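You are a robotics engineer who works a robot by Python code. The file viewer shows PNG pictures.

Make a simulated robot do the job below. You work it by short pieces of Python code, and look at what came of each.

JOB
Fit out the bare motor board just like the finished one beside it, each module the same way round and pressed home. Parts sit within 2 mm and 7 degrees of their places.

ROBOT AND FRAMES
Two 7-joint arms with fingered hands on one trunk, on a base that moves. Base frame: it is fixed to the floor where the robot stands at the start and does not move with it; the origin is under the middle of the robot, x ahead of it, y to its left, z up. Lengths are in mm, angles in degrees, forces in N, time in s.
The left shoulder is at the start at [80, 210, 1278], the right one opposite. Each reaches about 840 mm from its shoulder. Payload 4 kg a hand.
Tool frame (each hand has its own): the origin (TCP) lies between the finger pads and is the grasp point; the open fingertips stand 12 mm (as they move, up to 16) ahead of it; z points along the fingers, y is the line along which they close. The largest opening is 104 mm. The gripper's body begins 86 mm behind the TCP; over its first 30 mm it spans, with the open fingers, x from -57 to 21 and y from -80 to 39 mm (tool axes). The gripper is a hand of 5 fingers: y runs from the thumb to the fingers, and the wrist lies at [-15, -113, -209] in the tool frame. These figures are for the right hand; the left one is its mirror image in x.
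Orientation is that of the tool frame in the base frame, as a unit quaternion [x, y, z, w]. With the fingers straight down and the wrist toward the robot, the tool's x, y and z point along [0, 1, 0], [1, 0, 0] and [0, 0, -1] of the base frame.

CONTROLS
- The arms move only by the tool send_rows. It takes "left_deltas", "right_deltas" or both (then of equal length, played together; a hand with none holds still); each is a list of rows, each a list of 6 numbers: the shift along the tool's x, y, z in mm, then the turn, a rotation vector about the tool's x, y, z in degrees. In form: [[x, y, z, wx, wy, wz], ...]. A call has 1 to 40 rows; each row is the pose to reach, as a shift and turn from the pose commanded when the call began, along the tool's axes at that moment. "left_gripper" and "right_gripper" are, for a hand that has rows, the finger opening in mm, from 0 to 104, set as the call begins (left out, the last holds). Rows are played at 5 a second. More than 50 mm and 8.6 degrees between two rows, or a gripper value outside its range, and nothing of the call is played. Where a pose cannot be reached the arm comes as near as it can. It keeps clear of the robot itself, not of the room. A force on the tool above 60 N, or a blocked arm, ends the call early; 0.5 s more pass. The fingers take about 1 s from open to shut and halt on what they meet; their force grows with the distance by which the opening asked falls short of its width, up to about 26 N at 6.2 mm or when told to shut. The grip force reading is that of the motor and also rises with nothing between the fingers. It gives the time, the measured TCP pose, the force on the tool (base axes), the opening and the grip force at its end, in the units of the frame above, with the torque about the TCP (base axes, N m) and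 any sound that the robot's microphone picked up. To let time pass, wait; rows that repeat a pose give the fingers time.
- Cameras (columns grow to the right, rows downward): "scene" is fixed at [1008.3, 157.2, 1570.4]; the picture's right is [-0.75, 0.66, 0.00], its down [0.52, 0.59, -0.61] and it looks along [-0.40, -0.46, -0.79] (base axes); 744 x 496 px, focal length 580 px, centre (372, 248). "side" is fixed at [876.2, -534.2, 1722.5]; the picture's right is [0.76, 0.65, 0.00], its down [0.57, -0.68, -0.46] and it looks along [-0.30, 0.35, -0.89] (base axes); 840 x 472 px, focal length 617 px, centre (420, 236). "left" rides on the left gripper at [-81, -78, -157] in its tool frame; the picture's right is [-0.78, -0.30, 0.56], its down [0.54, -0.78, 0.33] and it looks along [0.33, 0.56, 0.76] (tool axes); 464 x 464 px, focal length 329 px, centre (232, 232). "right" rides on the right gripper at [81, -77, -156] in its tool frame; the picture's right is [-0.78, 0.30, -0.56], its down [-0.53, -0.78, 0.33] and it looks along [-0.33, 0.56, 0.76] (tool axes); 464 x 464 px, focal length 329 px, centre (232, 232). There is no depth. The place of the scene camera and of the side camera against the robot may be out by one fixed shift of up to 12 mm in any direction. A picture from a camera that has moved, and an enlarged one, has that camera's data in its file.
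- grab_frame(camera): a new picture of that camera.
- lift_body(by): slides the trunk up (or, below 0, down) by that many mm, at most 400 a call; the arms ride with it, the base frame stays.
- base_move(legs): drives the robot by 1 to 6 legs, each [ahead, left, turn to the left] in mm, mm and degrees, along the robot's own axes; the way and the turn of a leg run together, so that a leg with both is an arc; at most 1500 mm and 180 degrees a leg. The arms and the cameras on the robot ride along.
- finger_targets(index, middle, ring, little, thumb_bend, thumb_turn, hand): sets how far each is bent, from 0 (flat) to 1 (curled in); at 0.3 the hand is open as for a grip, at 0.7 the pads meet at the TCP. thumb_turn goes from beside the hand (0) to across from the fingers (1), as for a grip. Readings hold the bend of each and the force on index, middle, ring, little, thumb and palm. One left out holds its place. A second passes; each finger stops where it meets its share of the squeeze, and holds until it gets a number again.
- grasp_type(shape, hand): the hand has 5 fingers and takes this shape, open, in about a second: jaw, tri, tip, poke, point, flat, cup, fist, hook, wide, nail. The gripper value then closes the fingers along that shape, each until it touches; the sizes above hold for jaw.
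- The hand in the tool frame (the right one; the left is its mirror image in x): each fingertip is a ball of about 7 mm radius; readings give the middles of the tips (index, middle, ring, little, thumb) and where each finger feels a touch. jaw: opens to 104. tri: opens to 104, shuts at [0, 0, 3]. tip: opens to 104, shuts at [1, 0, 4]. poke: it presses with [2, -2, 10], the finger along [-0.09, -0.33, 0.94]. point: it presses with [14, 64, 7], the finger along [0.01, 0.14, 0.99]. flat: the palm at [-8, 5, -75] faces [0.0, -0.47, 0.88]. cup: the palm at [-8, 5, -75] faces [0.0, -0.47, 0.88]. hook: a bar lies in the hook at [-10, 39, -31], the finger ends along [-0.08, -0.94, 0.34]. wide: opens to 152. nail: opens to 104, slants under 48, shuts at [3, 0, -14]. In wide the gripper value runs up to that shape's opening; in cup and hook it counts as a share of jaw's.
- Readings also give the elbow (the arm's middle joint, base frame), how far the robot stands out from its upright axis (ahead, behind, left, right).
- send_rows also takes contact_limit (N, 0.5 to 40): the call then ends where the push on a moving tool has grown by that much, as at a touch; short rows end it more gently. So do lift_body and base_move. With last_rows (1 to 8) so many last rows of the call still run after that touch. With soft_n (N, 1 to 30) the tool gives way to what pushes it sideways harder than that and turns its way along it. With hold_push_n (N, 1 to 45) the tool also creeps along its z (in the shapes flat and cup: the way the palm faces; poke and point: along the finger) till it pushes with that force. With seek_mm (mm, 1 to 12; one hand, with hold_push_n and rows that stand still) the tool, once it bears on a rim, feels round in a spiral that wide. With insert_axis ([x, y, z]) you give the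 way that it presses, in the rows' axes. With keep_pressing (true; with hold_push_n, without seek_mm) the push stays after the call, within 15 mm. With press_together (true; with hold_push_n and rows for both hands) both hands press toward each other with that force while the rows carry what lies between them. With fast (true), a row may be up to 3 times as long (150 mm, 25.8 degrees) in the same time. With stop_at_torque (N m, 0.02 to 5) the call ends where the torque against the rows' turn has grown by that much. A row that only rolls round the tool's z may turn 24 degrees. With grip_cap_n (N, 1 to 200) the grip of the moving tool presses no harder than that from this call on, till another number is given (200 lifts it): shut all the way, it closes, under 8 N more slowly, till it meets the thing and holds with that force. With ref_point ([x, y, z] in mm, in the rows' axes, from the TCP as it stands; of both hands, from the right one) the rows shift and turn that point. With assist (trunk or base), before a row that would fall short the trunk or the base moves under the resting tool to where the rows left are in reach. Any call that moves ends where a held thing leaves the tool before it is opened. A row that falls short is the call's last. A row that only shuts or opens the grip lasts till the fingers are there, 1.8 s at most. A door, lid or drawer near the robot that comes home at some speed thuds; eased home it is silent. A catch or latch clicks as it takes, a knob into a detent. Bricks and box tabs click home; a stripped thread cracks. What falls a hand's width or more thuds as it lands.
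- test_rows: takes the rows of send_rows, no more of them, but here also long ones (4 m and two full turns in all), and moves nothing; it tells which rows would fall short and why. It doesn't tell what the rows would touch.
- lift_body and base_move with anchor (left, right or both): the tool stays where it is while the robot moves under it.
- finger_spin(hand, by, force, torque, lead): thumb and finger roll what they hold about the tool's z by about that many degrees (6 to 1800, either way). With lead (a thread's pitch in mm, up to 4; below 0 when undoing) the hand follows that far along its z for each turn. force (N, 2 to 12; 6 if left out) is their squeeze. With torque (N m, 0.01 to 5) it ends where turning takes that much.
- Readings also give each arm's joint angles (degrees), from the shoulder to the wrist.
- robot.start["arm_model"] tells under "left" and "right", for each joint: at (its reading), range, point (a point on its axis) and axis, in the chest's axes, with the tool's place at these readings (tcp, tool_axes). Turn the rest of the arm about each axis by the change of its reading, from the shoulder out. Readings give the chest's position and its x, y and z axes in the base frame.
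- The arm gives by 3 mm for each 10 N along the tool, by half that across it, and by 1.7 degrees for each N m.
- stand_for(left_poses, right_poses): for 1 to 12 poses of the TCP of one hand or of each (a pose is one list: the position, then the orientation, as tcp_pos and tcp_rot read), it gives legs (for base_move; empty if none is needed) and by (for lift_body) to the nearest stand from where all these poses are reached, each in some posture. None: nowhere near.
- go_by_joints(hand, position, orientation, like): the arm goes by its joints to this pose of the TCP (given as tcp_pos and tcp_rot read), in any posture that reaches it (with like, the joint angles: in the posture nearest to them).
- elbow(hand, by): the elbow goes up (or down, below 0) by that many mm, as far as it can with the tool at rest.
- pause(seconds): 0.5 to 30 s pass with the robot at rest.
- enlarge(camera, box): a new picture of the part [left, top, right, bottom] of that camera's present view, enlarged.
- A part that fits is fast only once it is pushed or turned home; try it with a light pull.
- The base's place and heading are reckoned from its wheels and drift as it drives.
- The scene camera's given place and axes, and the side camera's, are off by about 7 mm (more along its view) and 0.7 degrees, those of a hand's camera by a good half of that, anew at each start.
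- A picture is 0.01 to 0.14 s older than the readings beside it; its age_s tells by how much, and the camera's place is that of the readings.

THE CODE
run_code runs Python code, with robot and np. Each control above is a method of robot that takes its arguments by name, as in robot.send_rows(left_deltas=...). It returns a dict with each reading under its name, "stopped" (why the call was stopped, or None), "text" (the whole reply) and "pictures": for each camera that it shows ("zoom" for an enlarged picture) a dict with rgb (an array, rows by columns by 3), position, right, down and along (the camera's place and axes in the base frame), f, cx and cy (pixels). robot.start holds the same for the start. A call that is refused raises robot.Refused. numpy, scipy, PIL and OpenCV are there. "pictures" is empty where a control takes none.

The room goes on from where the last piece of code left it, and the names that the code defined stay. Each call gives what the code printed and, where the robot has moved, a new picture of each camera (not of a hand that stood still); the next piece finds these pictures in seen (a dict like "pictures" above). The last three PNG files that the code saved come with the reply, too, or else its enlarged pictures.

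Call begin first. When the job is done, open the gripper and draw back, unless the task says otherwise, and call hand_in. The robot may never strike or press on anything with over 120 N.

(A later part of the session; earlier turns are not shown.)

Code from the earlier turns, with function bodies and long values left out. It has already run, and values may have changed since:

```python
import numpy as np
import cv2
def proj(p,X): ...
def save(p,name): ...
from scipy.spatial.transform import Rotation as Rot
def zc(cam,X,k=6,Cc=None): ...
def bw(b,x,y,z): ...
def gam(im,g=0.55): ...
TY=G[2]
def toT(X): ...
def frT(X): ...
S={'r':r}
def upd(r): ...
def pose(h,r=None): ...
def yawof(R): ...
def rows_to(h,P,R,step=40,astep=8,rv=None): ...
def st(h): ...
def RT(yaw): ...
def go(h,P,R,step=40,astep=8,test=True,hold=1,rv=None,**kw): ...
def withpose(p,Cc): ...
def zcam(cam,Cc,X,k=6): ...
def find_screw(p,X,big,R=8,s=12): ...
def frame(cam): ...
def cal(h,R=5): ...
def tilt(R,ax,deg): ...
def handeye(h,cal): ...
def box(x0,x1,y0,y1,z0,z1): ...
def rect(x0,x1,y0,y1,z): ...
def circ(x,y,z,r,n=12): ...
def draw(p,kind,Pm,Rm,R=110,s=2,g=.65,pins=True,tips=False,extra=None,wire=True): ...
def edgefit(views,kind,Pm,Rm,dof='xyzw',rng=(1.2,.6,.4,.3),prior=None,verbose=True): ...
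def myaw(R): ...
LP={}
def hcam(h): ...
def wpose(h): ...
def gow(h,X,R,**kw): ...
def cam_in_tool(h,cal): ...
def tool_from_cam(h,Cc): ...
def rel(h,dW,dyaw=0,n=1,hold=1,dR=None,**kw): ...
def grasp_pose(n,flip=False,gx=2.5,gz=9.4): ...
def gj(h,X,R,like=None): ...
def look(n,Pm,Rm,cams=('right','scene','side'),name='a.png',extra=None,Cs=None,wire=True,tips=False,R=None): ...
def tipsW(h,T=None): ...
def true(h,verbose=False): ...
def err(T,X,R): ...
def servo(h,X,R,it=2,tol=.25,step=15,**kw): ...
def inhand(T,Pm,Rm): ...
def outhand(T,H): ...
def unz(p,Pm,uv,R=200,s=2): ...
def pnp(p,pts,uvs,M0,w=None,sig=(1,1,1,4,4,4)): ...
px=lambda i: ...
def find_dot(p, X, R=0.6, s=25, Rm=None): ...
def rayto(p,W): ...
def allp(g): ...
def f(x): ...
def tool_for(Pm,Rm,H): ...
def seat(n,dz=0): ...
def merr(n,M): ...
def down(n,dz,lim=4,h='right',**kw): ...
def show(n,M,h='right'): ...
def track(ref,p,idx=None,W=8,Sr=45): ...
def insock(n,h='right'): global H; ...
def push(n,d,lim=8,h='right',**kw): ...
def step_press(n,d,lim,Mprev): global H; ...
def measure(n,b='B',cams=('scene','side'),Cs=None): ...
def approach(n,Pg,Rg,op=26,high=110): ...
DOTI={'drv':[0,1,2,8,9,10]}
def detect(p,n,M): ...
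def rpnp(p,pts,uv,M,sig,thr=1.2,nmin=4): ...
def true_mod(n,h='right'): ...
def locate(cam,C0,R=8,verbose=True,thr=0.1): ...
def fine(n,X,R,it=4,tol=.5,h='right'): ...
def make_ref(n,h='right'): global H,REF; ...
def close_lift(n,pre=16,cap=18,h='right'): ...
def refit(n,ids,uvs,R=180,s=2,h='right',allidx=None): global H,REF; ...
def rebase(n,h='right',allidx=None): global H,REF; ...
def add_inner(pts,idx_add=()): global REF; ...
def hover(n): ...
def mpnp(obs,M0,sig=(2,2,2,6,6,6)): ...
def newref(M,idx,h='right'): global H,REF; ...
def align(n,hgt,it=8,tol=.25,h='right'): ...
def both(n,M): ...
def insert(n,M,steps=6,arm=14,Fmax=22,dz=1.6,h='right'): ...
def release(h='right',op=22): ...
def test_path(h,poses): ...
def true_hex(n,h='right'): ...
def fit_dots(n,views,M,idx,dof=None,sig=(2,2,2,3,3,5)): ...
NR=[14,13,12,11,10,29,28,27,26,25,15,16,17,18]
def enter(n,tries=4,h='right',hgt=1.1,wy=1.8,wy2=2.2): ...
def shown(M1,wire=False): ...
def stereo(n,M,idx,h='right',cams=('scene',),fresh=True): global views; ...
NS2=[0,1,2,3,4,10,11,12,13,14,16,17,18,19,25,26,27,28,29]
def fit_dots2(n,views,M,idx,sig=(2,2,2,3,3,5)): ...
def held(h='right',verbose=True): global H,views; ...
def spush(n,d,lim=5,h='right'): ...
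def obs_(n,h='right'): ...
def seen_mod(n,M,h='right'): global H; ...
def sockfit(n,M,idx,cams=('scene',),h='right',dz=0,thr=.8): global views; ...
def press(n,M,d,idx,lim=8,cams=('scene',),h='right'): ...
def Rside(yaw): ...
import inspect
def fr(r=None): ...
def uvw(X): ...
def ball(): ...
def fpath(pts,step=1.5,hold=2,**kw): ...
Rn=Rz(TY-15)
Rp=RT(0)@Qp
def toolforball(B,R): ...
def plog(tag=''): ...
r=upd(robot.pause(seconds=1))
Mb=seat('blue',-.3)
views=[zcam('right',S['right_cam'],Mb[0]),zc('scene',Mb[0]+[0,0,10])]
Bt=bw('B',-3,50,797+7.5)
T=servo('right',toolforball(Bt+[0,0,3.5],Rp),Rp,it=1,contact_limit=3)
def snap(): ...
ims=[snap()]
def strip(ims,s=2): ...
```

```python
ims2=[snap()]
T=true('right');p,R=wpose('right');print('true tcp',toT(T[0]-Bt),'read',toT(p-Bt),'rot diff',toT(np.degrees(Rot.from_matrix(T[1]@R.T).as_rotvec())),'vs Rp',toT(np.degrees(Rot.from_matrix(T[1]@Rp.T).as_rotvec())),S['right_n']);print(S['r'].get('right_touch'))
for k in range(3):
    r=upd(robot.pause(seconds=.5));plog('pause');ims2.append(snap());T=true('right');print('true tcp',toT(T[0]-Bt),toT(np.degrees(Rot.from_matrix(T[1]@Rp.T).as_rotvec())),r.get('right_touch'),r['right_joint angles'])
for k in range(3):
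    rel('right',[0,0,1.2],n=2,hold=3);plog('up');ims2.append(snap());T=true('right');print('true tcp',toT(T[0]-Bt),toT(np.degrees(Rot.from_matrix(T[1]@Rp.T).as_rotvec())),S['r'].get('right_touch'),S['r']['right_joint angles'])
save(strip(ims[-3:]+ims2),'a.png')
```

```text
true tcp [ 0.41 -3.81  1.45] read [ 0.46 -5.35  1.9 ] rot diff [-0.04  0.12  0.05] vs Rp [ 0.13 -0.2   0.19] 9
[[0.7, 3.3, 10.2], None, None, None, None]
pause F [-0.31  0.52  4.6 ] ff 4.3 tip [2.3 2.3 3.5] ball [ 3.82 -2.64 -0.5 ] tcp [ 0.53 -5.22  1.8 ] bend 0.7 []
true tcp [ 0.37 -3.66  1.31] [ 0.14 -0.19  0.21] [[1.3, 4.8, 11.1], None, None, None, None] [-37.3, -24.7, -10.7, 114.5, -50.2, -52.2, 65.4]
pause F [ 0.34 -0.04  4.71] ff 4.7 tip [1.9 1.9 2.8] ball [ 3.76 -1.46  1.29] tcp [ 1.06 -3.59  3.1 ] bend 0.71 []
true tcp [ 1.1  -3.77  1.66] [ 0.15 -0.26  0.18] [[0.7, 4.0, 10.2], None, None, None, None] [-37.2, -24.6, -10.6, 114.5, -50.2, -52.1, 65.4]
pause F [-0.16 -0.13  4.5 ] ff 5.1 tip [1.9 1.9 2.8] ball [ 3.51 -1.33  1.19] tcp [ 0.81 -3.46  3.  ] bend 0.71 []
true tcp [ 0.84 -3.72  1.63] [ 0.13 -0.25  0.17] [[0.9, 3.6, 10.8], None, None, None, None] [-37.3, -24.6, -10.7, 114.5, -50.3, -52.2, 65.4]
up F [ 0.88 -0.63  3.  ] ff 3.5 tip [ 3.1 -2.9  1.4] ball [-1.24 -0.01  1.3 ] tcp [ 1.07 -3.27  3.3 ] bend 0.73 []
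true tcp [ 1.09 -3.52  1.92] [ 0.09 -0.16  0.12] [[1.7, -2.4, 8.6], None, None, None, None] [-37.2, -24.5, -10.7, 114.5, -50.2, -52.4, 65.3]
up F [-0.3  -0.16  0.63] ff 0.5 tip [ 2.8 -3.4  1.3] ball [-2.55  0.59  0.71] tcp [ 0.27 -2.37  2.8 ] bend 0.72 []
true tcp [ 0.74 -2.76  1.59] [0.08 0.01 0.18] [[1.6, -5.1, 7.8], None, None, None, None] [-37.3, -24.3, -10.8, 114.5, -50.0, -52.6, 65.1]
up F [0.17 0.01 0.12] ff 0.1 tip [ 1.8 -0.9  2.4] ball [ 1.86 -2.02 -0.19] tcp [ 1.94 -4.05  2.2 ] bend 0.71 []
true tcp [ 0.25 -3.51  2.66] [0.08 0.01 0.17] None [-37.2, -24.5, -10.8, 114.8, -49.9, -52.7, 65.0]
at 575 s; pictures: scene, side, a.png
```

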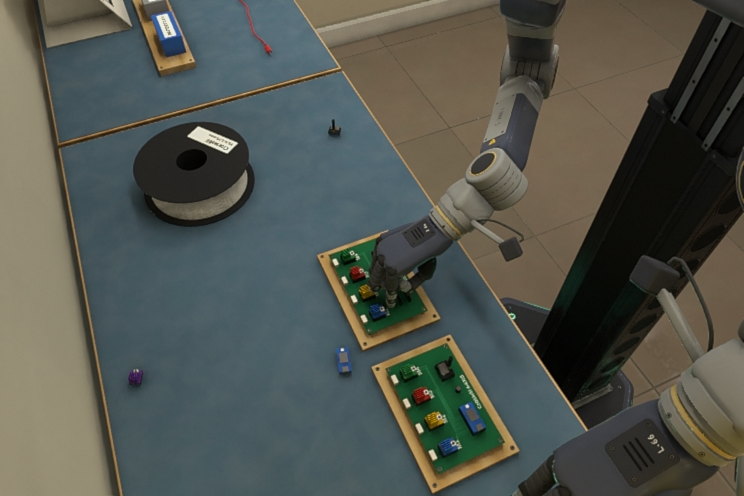

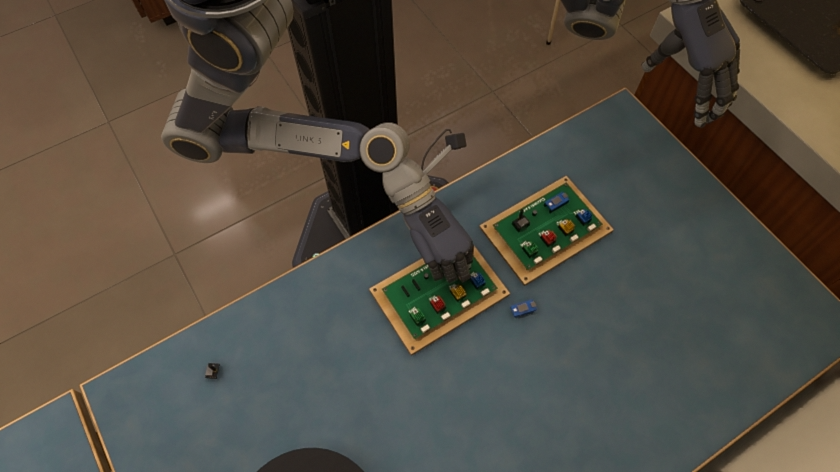

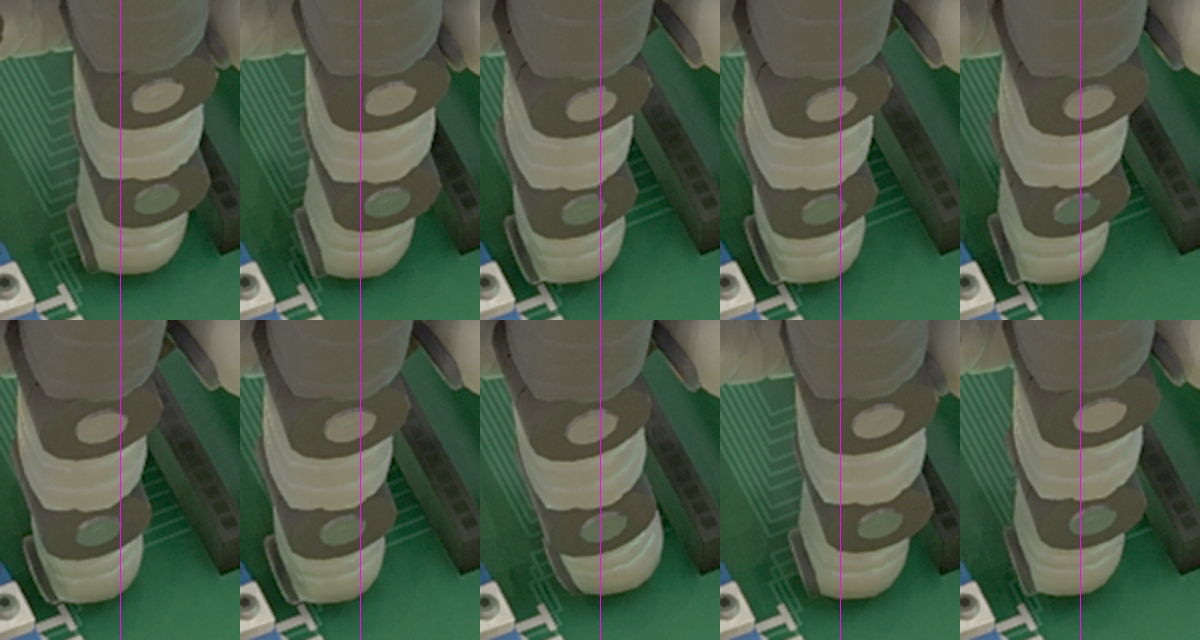

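```python
rel('right',[0,0,30],n=3,hold=0);rel('right',[0,0,70],n=2)
gow('right',frT([800,-60,930]),RT(-15))
r=upd(robot.grasp_type(shape='tip',hand='right'))
r=rel('right',[0,0,0],hold=6,right_gripper=25,grip_cap_n=13);fr()
Xc=frT([768,82,788])
views=[zc('scene',Xc),zc('side',Xc)]
ex=[frT([x,y,789]) for x in (750,760,770,780) for y in (60,70,80,90,100,110)]
save(np.hstack([draw(v,'nano',Xc,Rn,R=170,s=2,wire=False,extra=ex) for v in views]),'a.png')
```

```text
[0.59, 0.93, 0.95, 0.96, 0.61, 1.0] [0.0, 0.0, 0.1, 0.0, 0.1, 0.1] [[1.1, 20.1, 4.3], [0.1, -20.7, 2.2]] [0.06, 0.0, -0.01] None []
at 582 s; pictures: scene, right, side, a.png
```

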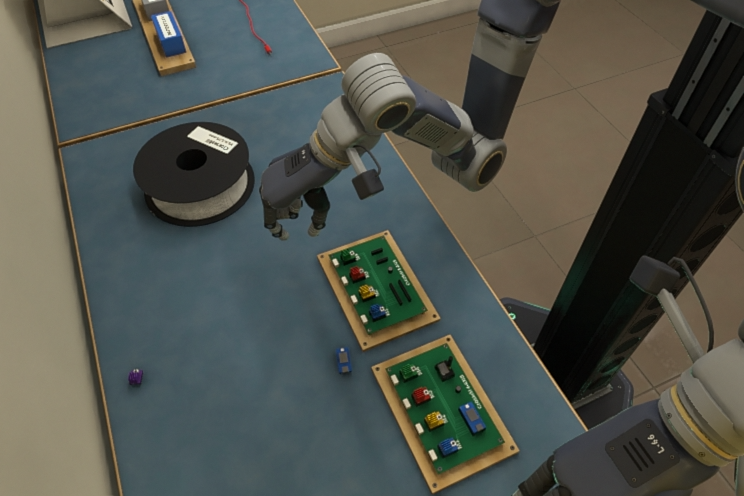

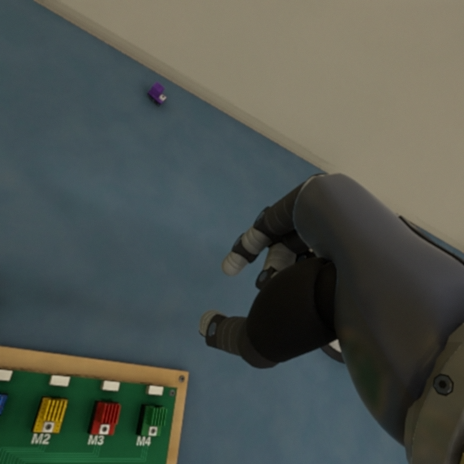

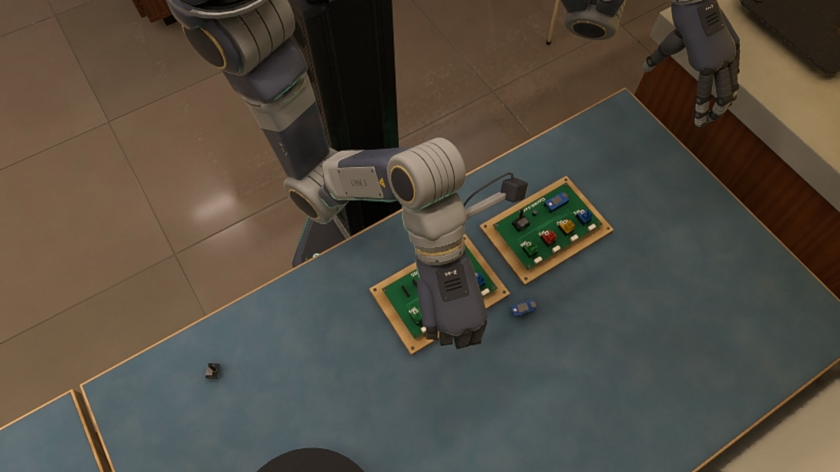

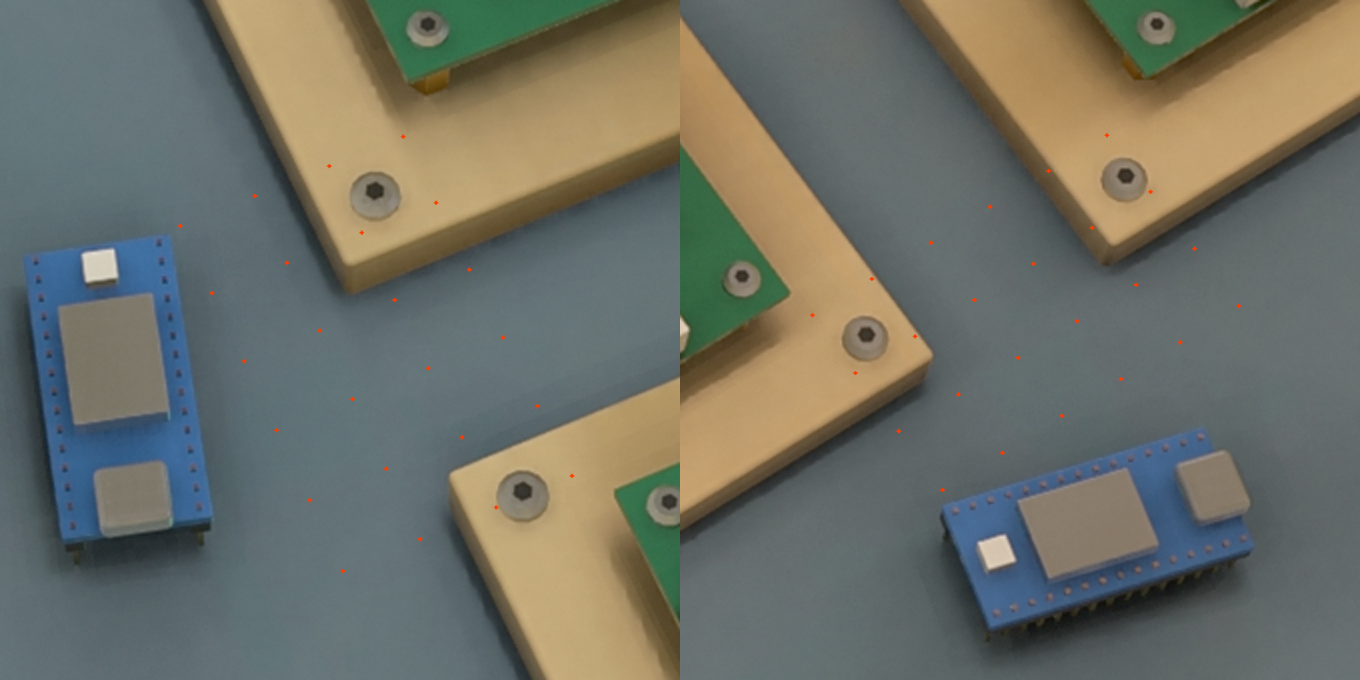

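```python
Mn=LP['nano'];th=myaw(Mn[1])-TY
Rg=tilt(RT(th),[1,0,0],-2.5)
Pg=Mn[0]+[0,0,3.2]-Rg@np.array([0.6,0,0])+Mn[1]@np.array([0,-0.3,0])
print(toT(Pg),DOTI.keys())
gow('right',Pg+[0,0,110],Rg);gow('right',Pg+[0,0,28],Rg);st('right')
T=fine('nano',Pg+[0,0,18],Rg,it=2)
V=look('nano',*Mn,extra=tipsW('right',T),Cs={'right':S['right_cam']},cams=('right','scene'))
```

```text
[794.68  74.56 790.23] dict_keys(['drv', 'nano'])
right T [796.14  73.02 821.  ] yaw -14.8 z [  4.54  -0.75 -99.89] F [0.3, 0.2, -0.2] w 23.6 0.0 q [-35.5, 15.2, -8.6, 92.8, -31.0, -85.6, 55.5] elb [ 475.43 -110.53  916.7 ] chest z 1209.0
  by module: shift [ 0.04  0.01 -0.12] [-0.11  0.01  0.02] 10 0.19
  err [-2.32 -0.95 -9.77] [-0.17  0.09 -0.37] 4
  by module: shift [ 0.09 -0.03 -0.23] [0.06 0.06 0.04] 10 0.09
  err [ 0.4  -0.74  0.29] [-0.17  0.1  -0.38] 4
  by module: shift [ 0.09 -0.01 -0.2 ] [0.09 0.03 0.05] 10 0.11
  err [ 0.36  0.31 -0.23] [-0.21  0.11 -0.37] 4
at 587 s; pictures: scene, right, side, a.png
```

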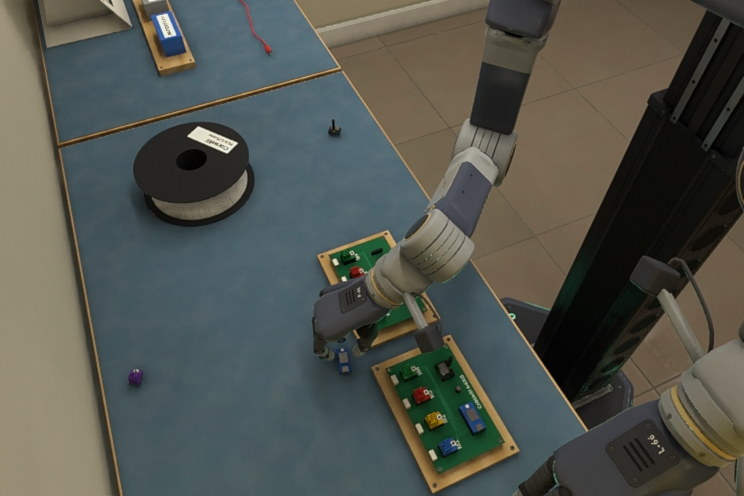

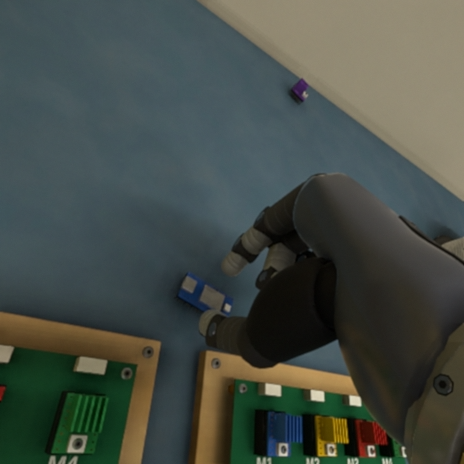

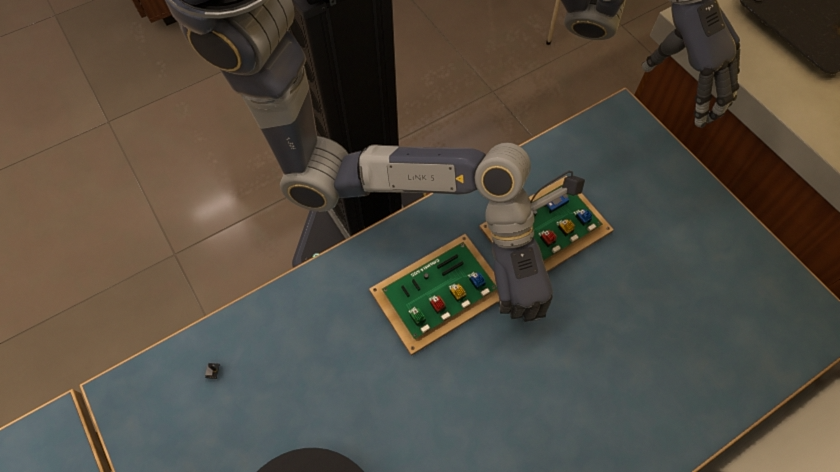

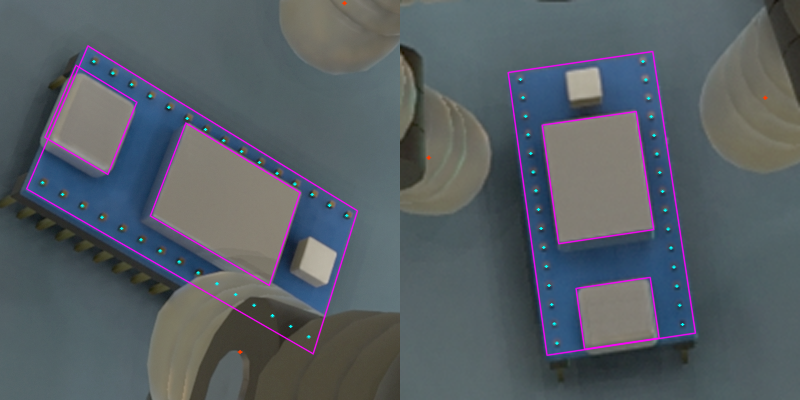

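```python
T=S['right_true'];d,w=err(T,Pg,Rg)
rel('right',d+[0,0,3],n=5,hold=1,contact_limit=2.5);fr()
T=fine('nano',Pg,Rg,it=3,tol=.35);fr()
print([toT(e-Mn[0]) for e in tipsW('right',T)])
views=[zcam('right',S['right_cam'],Mn[0]),zc('scene',Mn[0])];shown(Mn,wire=True)
```

```text
[0.59, 0.93, 0.95, 0.96, 0.61, 1.0] [0.0, 0.0, 0.1, 0.0, 0.0, 0.0] [[1.1, 20.1, 4.3], [0.1, -20.7, 2.2]] [0.8, 0.1, 0.0] None []
  by module: shift [ 0.07 -0.01 -0.14] [-0.11  0.06  0.05] 10 0.16
  err [ 1.04 -1.02 -3.46] [-0.18  0.1  -0.36] 4
STOPPED: stopped in row 4 (right hand): the force on the tool changed by as much as was asked; the commanded pose now lies on the row's line, as far along as the tool got
  by module: shift [0.01 0.08 0.05] [-0.14 -0.04  0.05] 10 0.19
  err [-0.34  0.14 -0.54] [-0.25 -0.01 -0.37] 4
  by module: shift [0.01 0.07 0.04] [-0.16 -0.02  0.05] 10 0.15
  err [-0.32 -0.02 -0.68] [-0.24  0.05 -0.38] 4
  by module: shift [0.01 0.06 0.02] [-0.17  0.02  0.05] 10 0.18
  err [ 0.23 -0.17 -0.37] [-0.21  0.09 -0.37] 4
[0.59, 0.93, 0.95, 0.96, 0.61, 1.0] [0.0, 0.0, 0.0, 0.0, 2.3, 0.1] [[1.1, 20.1, 4.3], [0.3, -19.6, 2.3]] [-0.11, 0.2, 1.4] [None, None, None, None, [4.0, -23.5, 12.4]] []
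[array([19.43, -4.74,  0.17]), array([-19.23,   4.52,   0.41])]
at 592 s; pictures: scene, right, side, a.png
```

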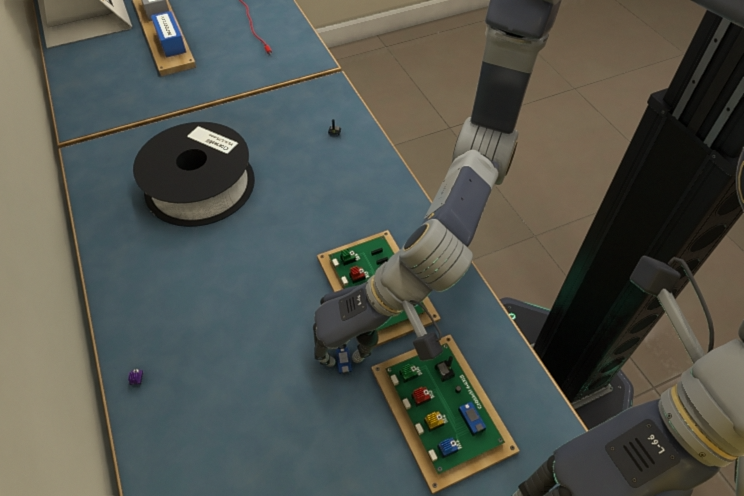

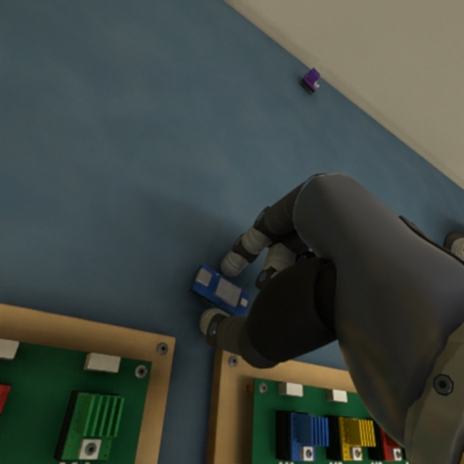

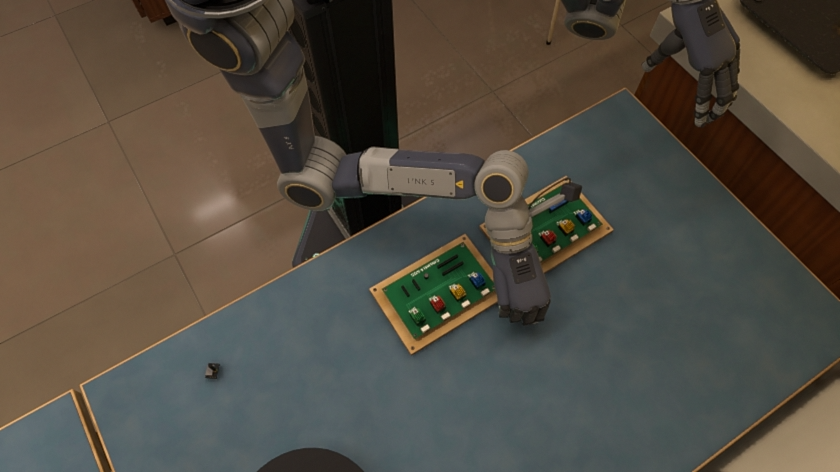

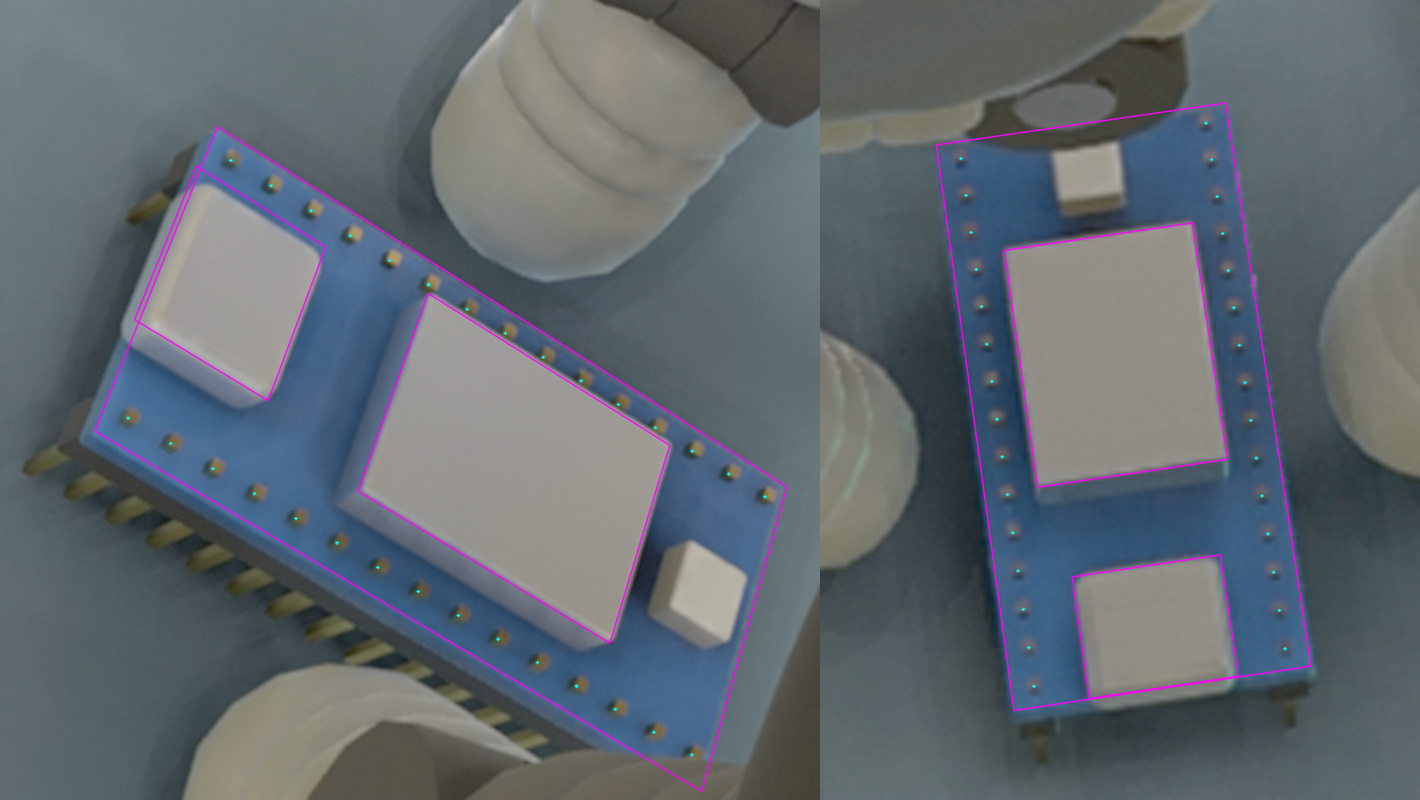

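```python
for k in range(3):
    rel('right',[0,0,.8],hold=3);fr()
    if S['r']['right_finger forces'][4]<.3: break
T=true_mod('nano');print(toT(T[0]-Pg),[toT(e-Mn[0]) for e in tipsW('right',T)])
r=rel('right',[0,0,0],hold=7,right_gripper=0,grip_cap_n=6);fr();print(r['right_width'],r['right_finger_force'])
T=true('right');print(toT(T[0]-Pg),[toT(e-Mn[0]) for e in tipsW('right',T)])
views=[zcam('right',S['right_cam'],Mn[0]),zc('scene',Mn[0])];shown(Mn,wire=True)
```

```text
[0.59, 0.93, 0.95, 0.96, 0.6, 1.0] [0.0, 0.0, 0.0, 0.0, 1.2, 0.0] [[1.1, 20.1, 4.3], [0.3, -19.6, 2.3]] [0.24, 0.06, 1.34] [None, None, None, None, [3.9, -23.6, 12.1]] []
[0.59, 0.93, 0.95, 0.96, 0.6, 1.0] [0.1, 0.1, 0.1, 0.0, 0.0, 0.0] [[1.1, 20.1, 4.3], [0.5, -21.0, 2.4]] [0.25, -0.32, 0.16] None []
  by module: shift [-0.    0.06 -0.01] [-0.13  0.01  0.03] 10 0.16
[-0.42 -0.78  0.92] [array([19.24, -5.7 ,  0.72]), array([-20.72,   4.12,   0.8 ])]
[0.64, 1.0, 1.0, 1.0, 0.64, 1.0] [5.9, 0.1, 0.0, 0.0, 5.9, 0.0] [[1.2, 11.9, 5.2], [0.2, -16.4, 3.0]] [-0.18, -0.18, 0.04] [[0.9, 7.4, 4.5], None, None, None, [0.2, -11.2, 3.5]] []
10.6 6.1
[-0.35 -0.63  1.05] [array([11.45, -3.39, -0.41]), array([-16.25,   2.81,   0.53])]
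at 596 s; pictures: scene, right, side, a.png
```

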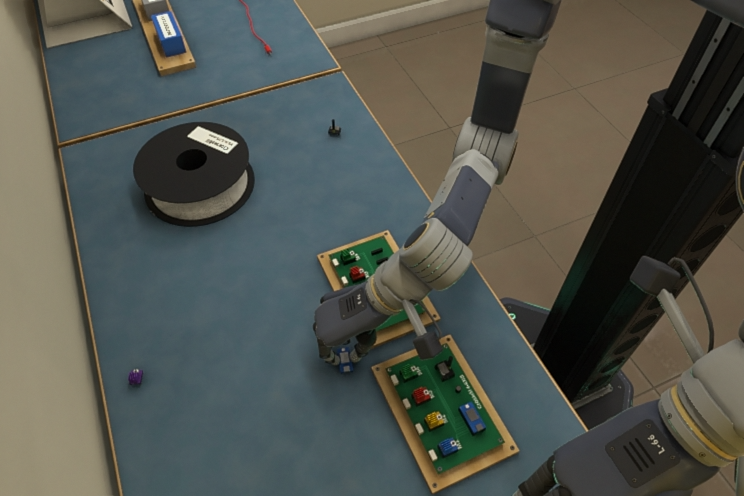

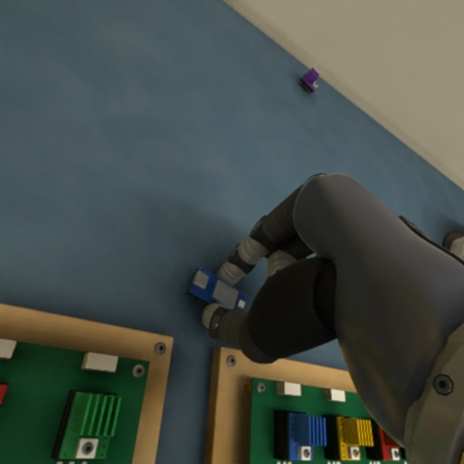

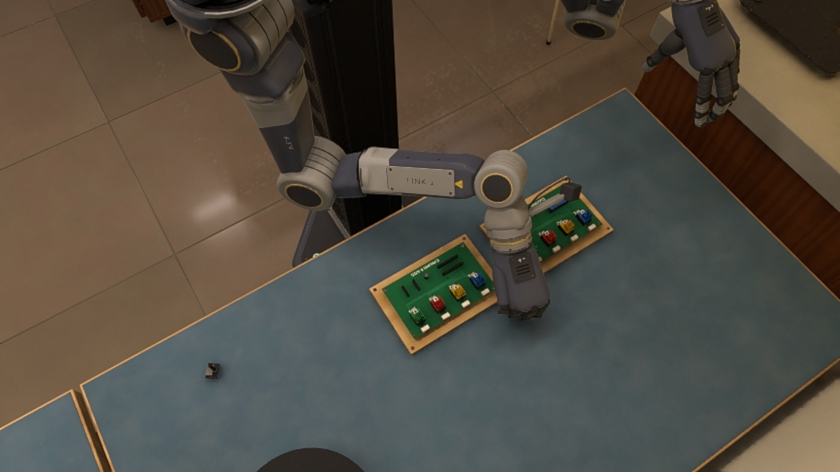

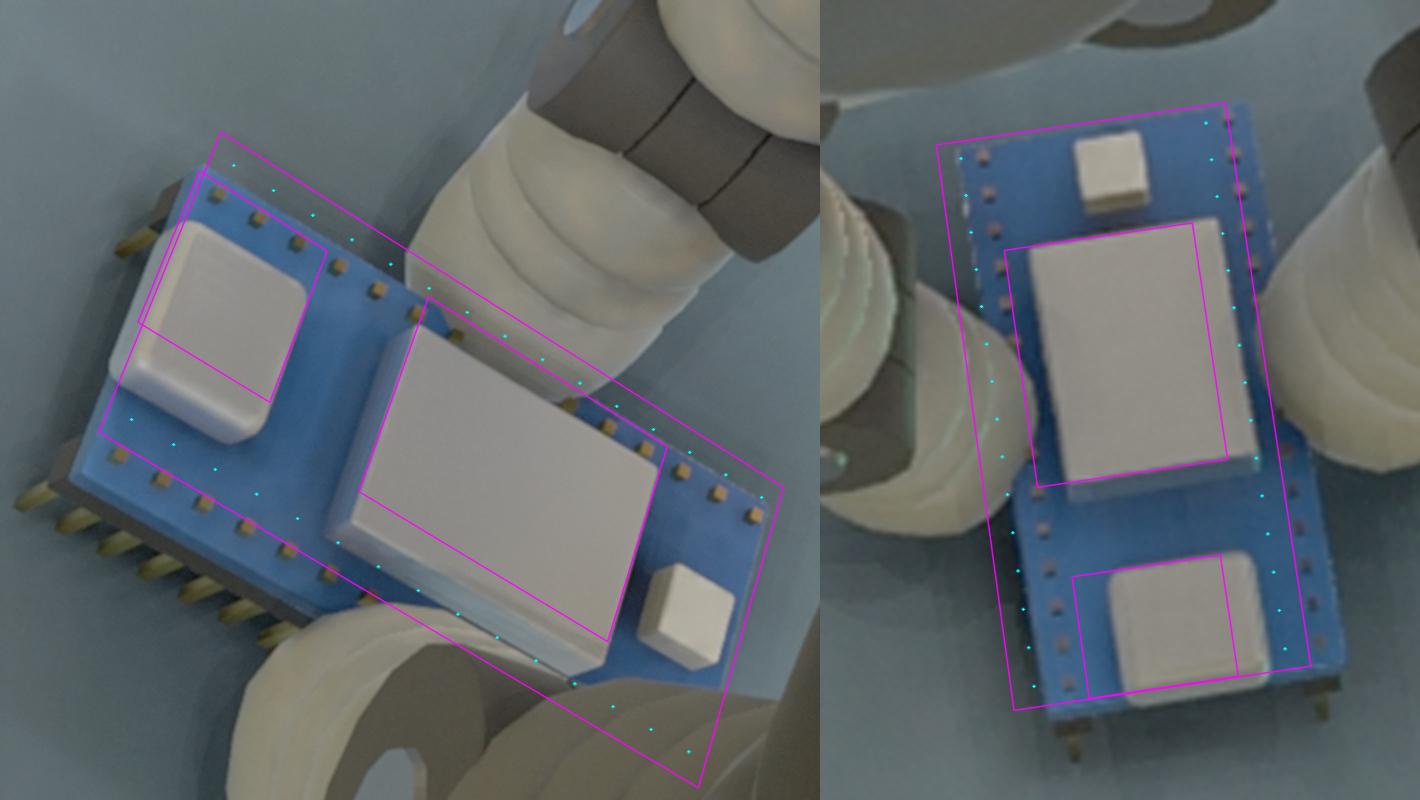

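```python
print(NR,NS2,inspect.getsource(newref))
NRa=[29,28,27,26,25,15,16,17,18,14,13,12,11,10,9];NSa=[15,16,17,18,19,26,27,28,29,0,1,2,3,11,12,13,14]
M0=(Mn[0]+Mn[1]@np.array([-1.75,0,0]),Rot.from_rotvec([0,0,np.radians(.9)]).as_matrix()@Mn[1])
M,q=fit_dots2('nano',views,M0,[NRa,NSa]);M,q=fit_dots2('nano',views,M,[NRa,NSa]);print(toT(M[0]-Mn[0]),q,myaw(M[1])-TY)
H=inhand(S['right_true'],*M);print(H[0])
def stereo(n,idx,h='right',cams=('scene',),tries=True):
    """held module by stereo dot fit, starting from the last in-hand pose"""
    global H,views
    T=true(h);M=outhand(T,H);views=[zcam(h,S[h+'_cam'],M[0])]+[zc(c,M[0]) for c in cams];S['p']=views[0]
    best=(M,0)
    cand=[np.zeros(3)]+([T[1]@np.array(a,float) for a in [(0,.9,0),(0,-.9,0),(0,0,.9),(0,0,-.9),(.8,0,0),(-.8,0,0),(0,.9,.9),(0,-.9,.9),(0,.9,-.9),(0,-.9,-.9),(0,0,1.8),(0,0,-1.8),(0,1.7,0),(0,-1.7,0)]] if tries else [])
    for d in cand:
        c=fit_dots2(n,views,(M[0]+d,M[1]),idx)
        if c[1]>.5: c=fit_dots2(n,views,c[0],idx)
        if c[1]>best[1] and np.linalg.norm(c[0][0]-M[0])<2.3: best=c
        if best[1]>.85: break
    S['q']=best[1];S['ok']=best[1]>.65
    if S['ok']: H=inhand(T,*best[0]);S['Hz']=H[0][2];return best[0]
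    return M
S['R0']=H[1].copy()
def hp(): return 'H %s rot %s q %.2f'%(H[0],np.degrees(Rot.from_matrix(H[1]@S['R0'].T).as_rotvec()),S['q'])
rel('right',[0,0,2.5],n=3,hold=1);fr()
M=stereo('nano',[NRa,NSa]);print(hp(),toT(M[0]-Mn[0]))
for k in range(2):
    upd(robot.pause(seconds=1.5));M=stereo('nano',[NRa,NSa]);print(hp(),toT(M[0]-Mn[0]));fr()
shown(M,wire=True)
```

```text
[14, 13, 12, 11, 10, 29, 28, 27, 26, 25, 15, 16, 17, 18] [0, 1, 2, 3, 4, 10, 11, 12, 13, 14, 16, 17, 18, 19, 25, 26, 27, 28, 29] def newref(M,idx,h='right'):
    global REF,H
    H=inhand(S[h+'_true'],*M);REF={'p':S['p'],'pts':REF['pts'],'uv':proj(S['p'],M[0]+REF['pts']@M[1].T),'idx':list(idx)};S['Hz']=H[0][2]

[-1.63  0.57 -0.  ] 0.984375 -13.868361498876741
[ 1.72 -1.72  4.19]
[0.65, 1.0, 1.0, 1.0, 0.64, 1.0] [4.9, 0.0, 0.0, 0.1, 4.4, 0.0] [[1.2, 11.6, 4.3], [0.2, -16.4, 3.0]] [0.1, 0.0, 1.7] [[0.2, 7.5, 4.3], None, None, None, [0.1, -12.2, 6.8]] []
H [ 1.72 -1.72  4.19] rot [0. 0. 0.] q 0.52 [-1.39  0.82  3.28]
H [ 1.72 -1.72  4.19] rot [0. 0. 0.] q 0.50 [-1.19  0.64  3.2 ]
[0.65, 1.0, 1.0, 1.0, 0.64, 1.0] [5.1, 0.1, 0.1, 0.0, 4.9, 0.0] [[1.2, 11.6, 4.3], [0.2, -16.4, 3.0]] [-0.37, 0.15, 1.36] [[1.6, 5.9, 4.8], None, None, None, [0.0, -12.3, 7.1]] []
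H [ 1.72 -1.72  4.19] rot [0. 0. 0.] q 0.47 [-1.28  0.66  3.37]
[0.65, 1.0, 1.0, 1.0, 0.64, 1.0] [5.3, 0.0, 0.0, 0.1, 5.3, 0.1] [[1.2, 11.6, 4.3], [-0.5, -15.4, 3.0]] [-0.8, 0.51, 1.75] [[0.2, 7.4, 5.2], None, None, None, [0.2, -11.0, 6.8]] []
at 600 s; pictures: scene, right, side, a.png
```

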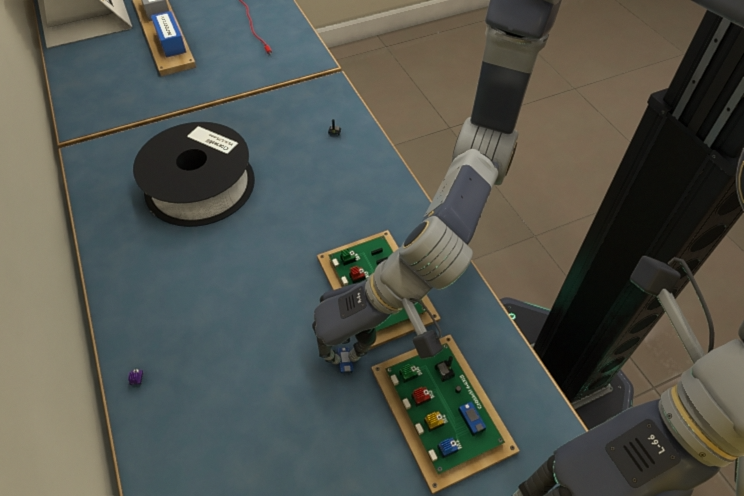

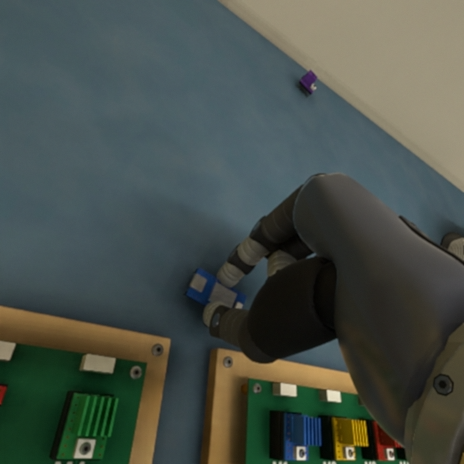

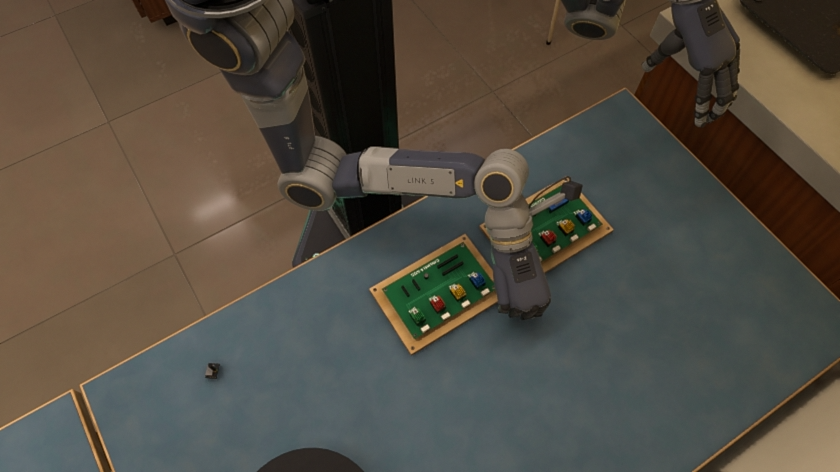

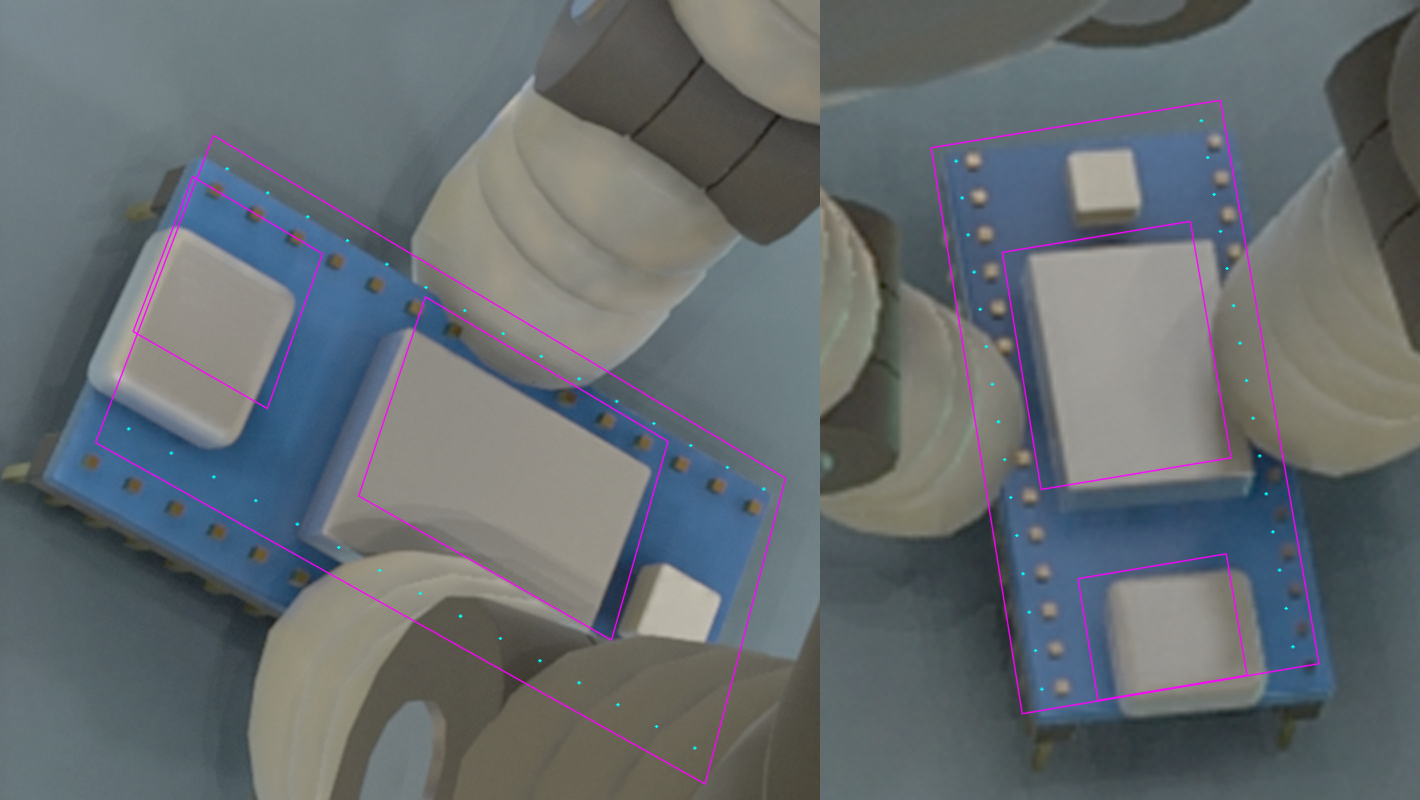

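```python
r=rel('right',[0,0,-1.6],n=3,hold=3,grip_cap_n=3,contact_limit=3);fr()
r=rel('right',[0,0,0],hold=4,grip_cap_n=1.5);fr()
r=rel('right',[0,0,0],hold=6,right_gripper=24);fr()
T=true('right');print(toT(T[0]-Pg))
views=[zcam('right',S['right_cam'],Mn[0]),zc('scene',Mn[0])];shown(Mn,wire=True)
```

```text
[0.65, 0.98, 0.99, 1.0, 0.65, 1.0] [2.7, 0.1, 0.0, 0.1, 5.0, 0.0] [[1.0, 12.0, 4.3], [0.1, -15.4, 3.1]] [-0.9, 0.29, 3.79] [[1.3, 5.8, 5.1], None, None, None, [0.6, -11.9, 7.3]] []
[0.65, 0.95, 0.97, 0.98, 0.64, 1.0] [1.6, 0.0, 0.0, 0.0, 3.7, 0.0] [[1.0, 12.0, 4.3], [0.1, -15.4, 3.1]] [-1.17, -0.07, 3.09] [[1.1, 7.0, 4.8], None, None, None, [0.6, -12.0, 6.8]] []
[0.6, 0.93, 0.95, 0.96, 0.61, 1.0] [0.0, 0.0, 0.1, 0.0, 0.0, 0.1] [[0.3, 19.7, 4.2], [0.4, -20.8, 2.1]] [-0.25, -0.05, 0.73] None []
[ 0.24 -0.37  2.96]
at 605 s; pictures: scene, right, side, a.png
```

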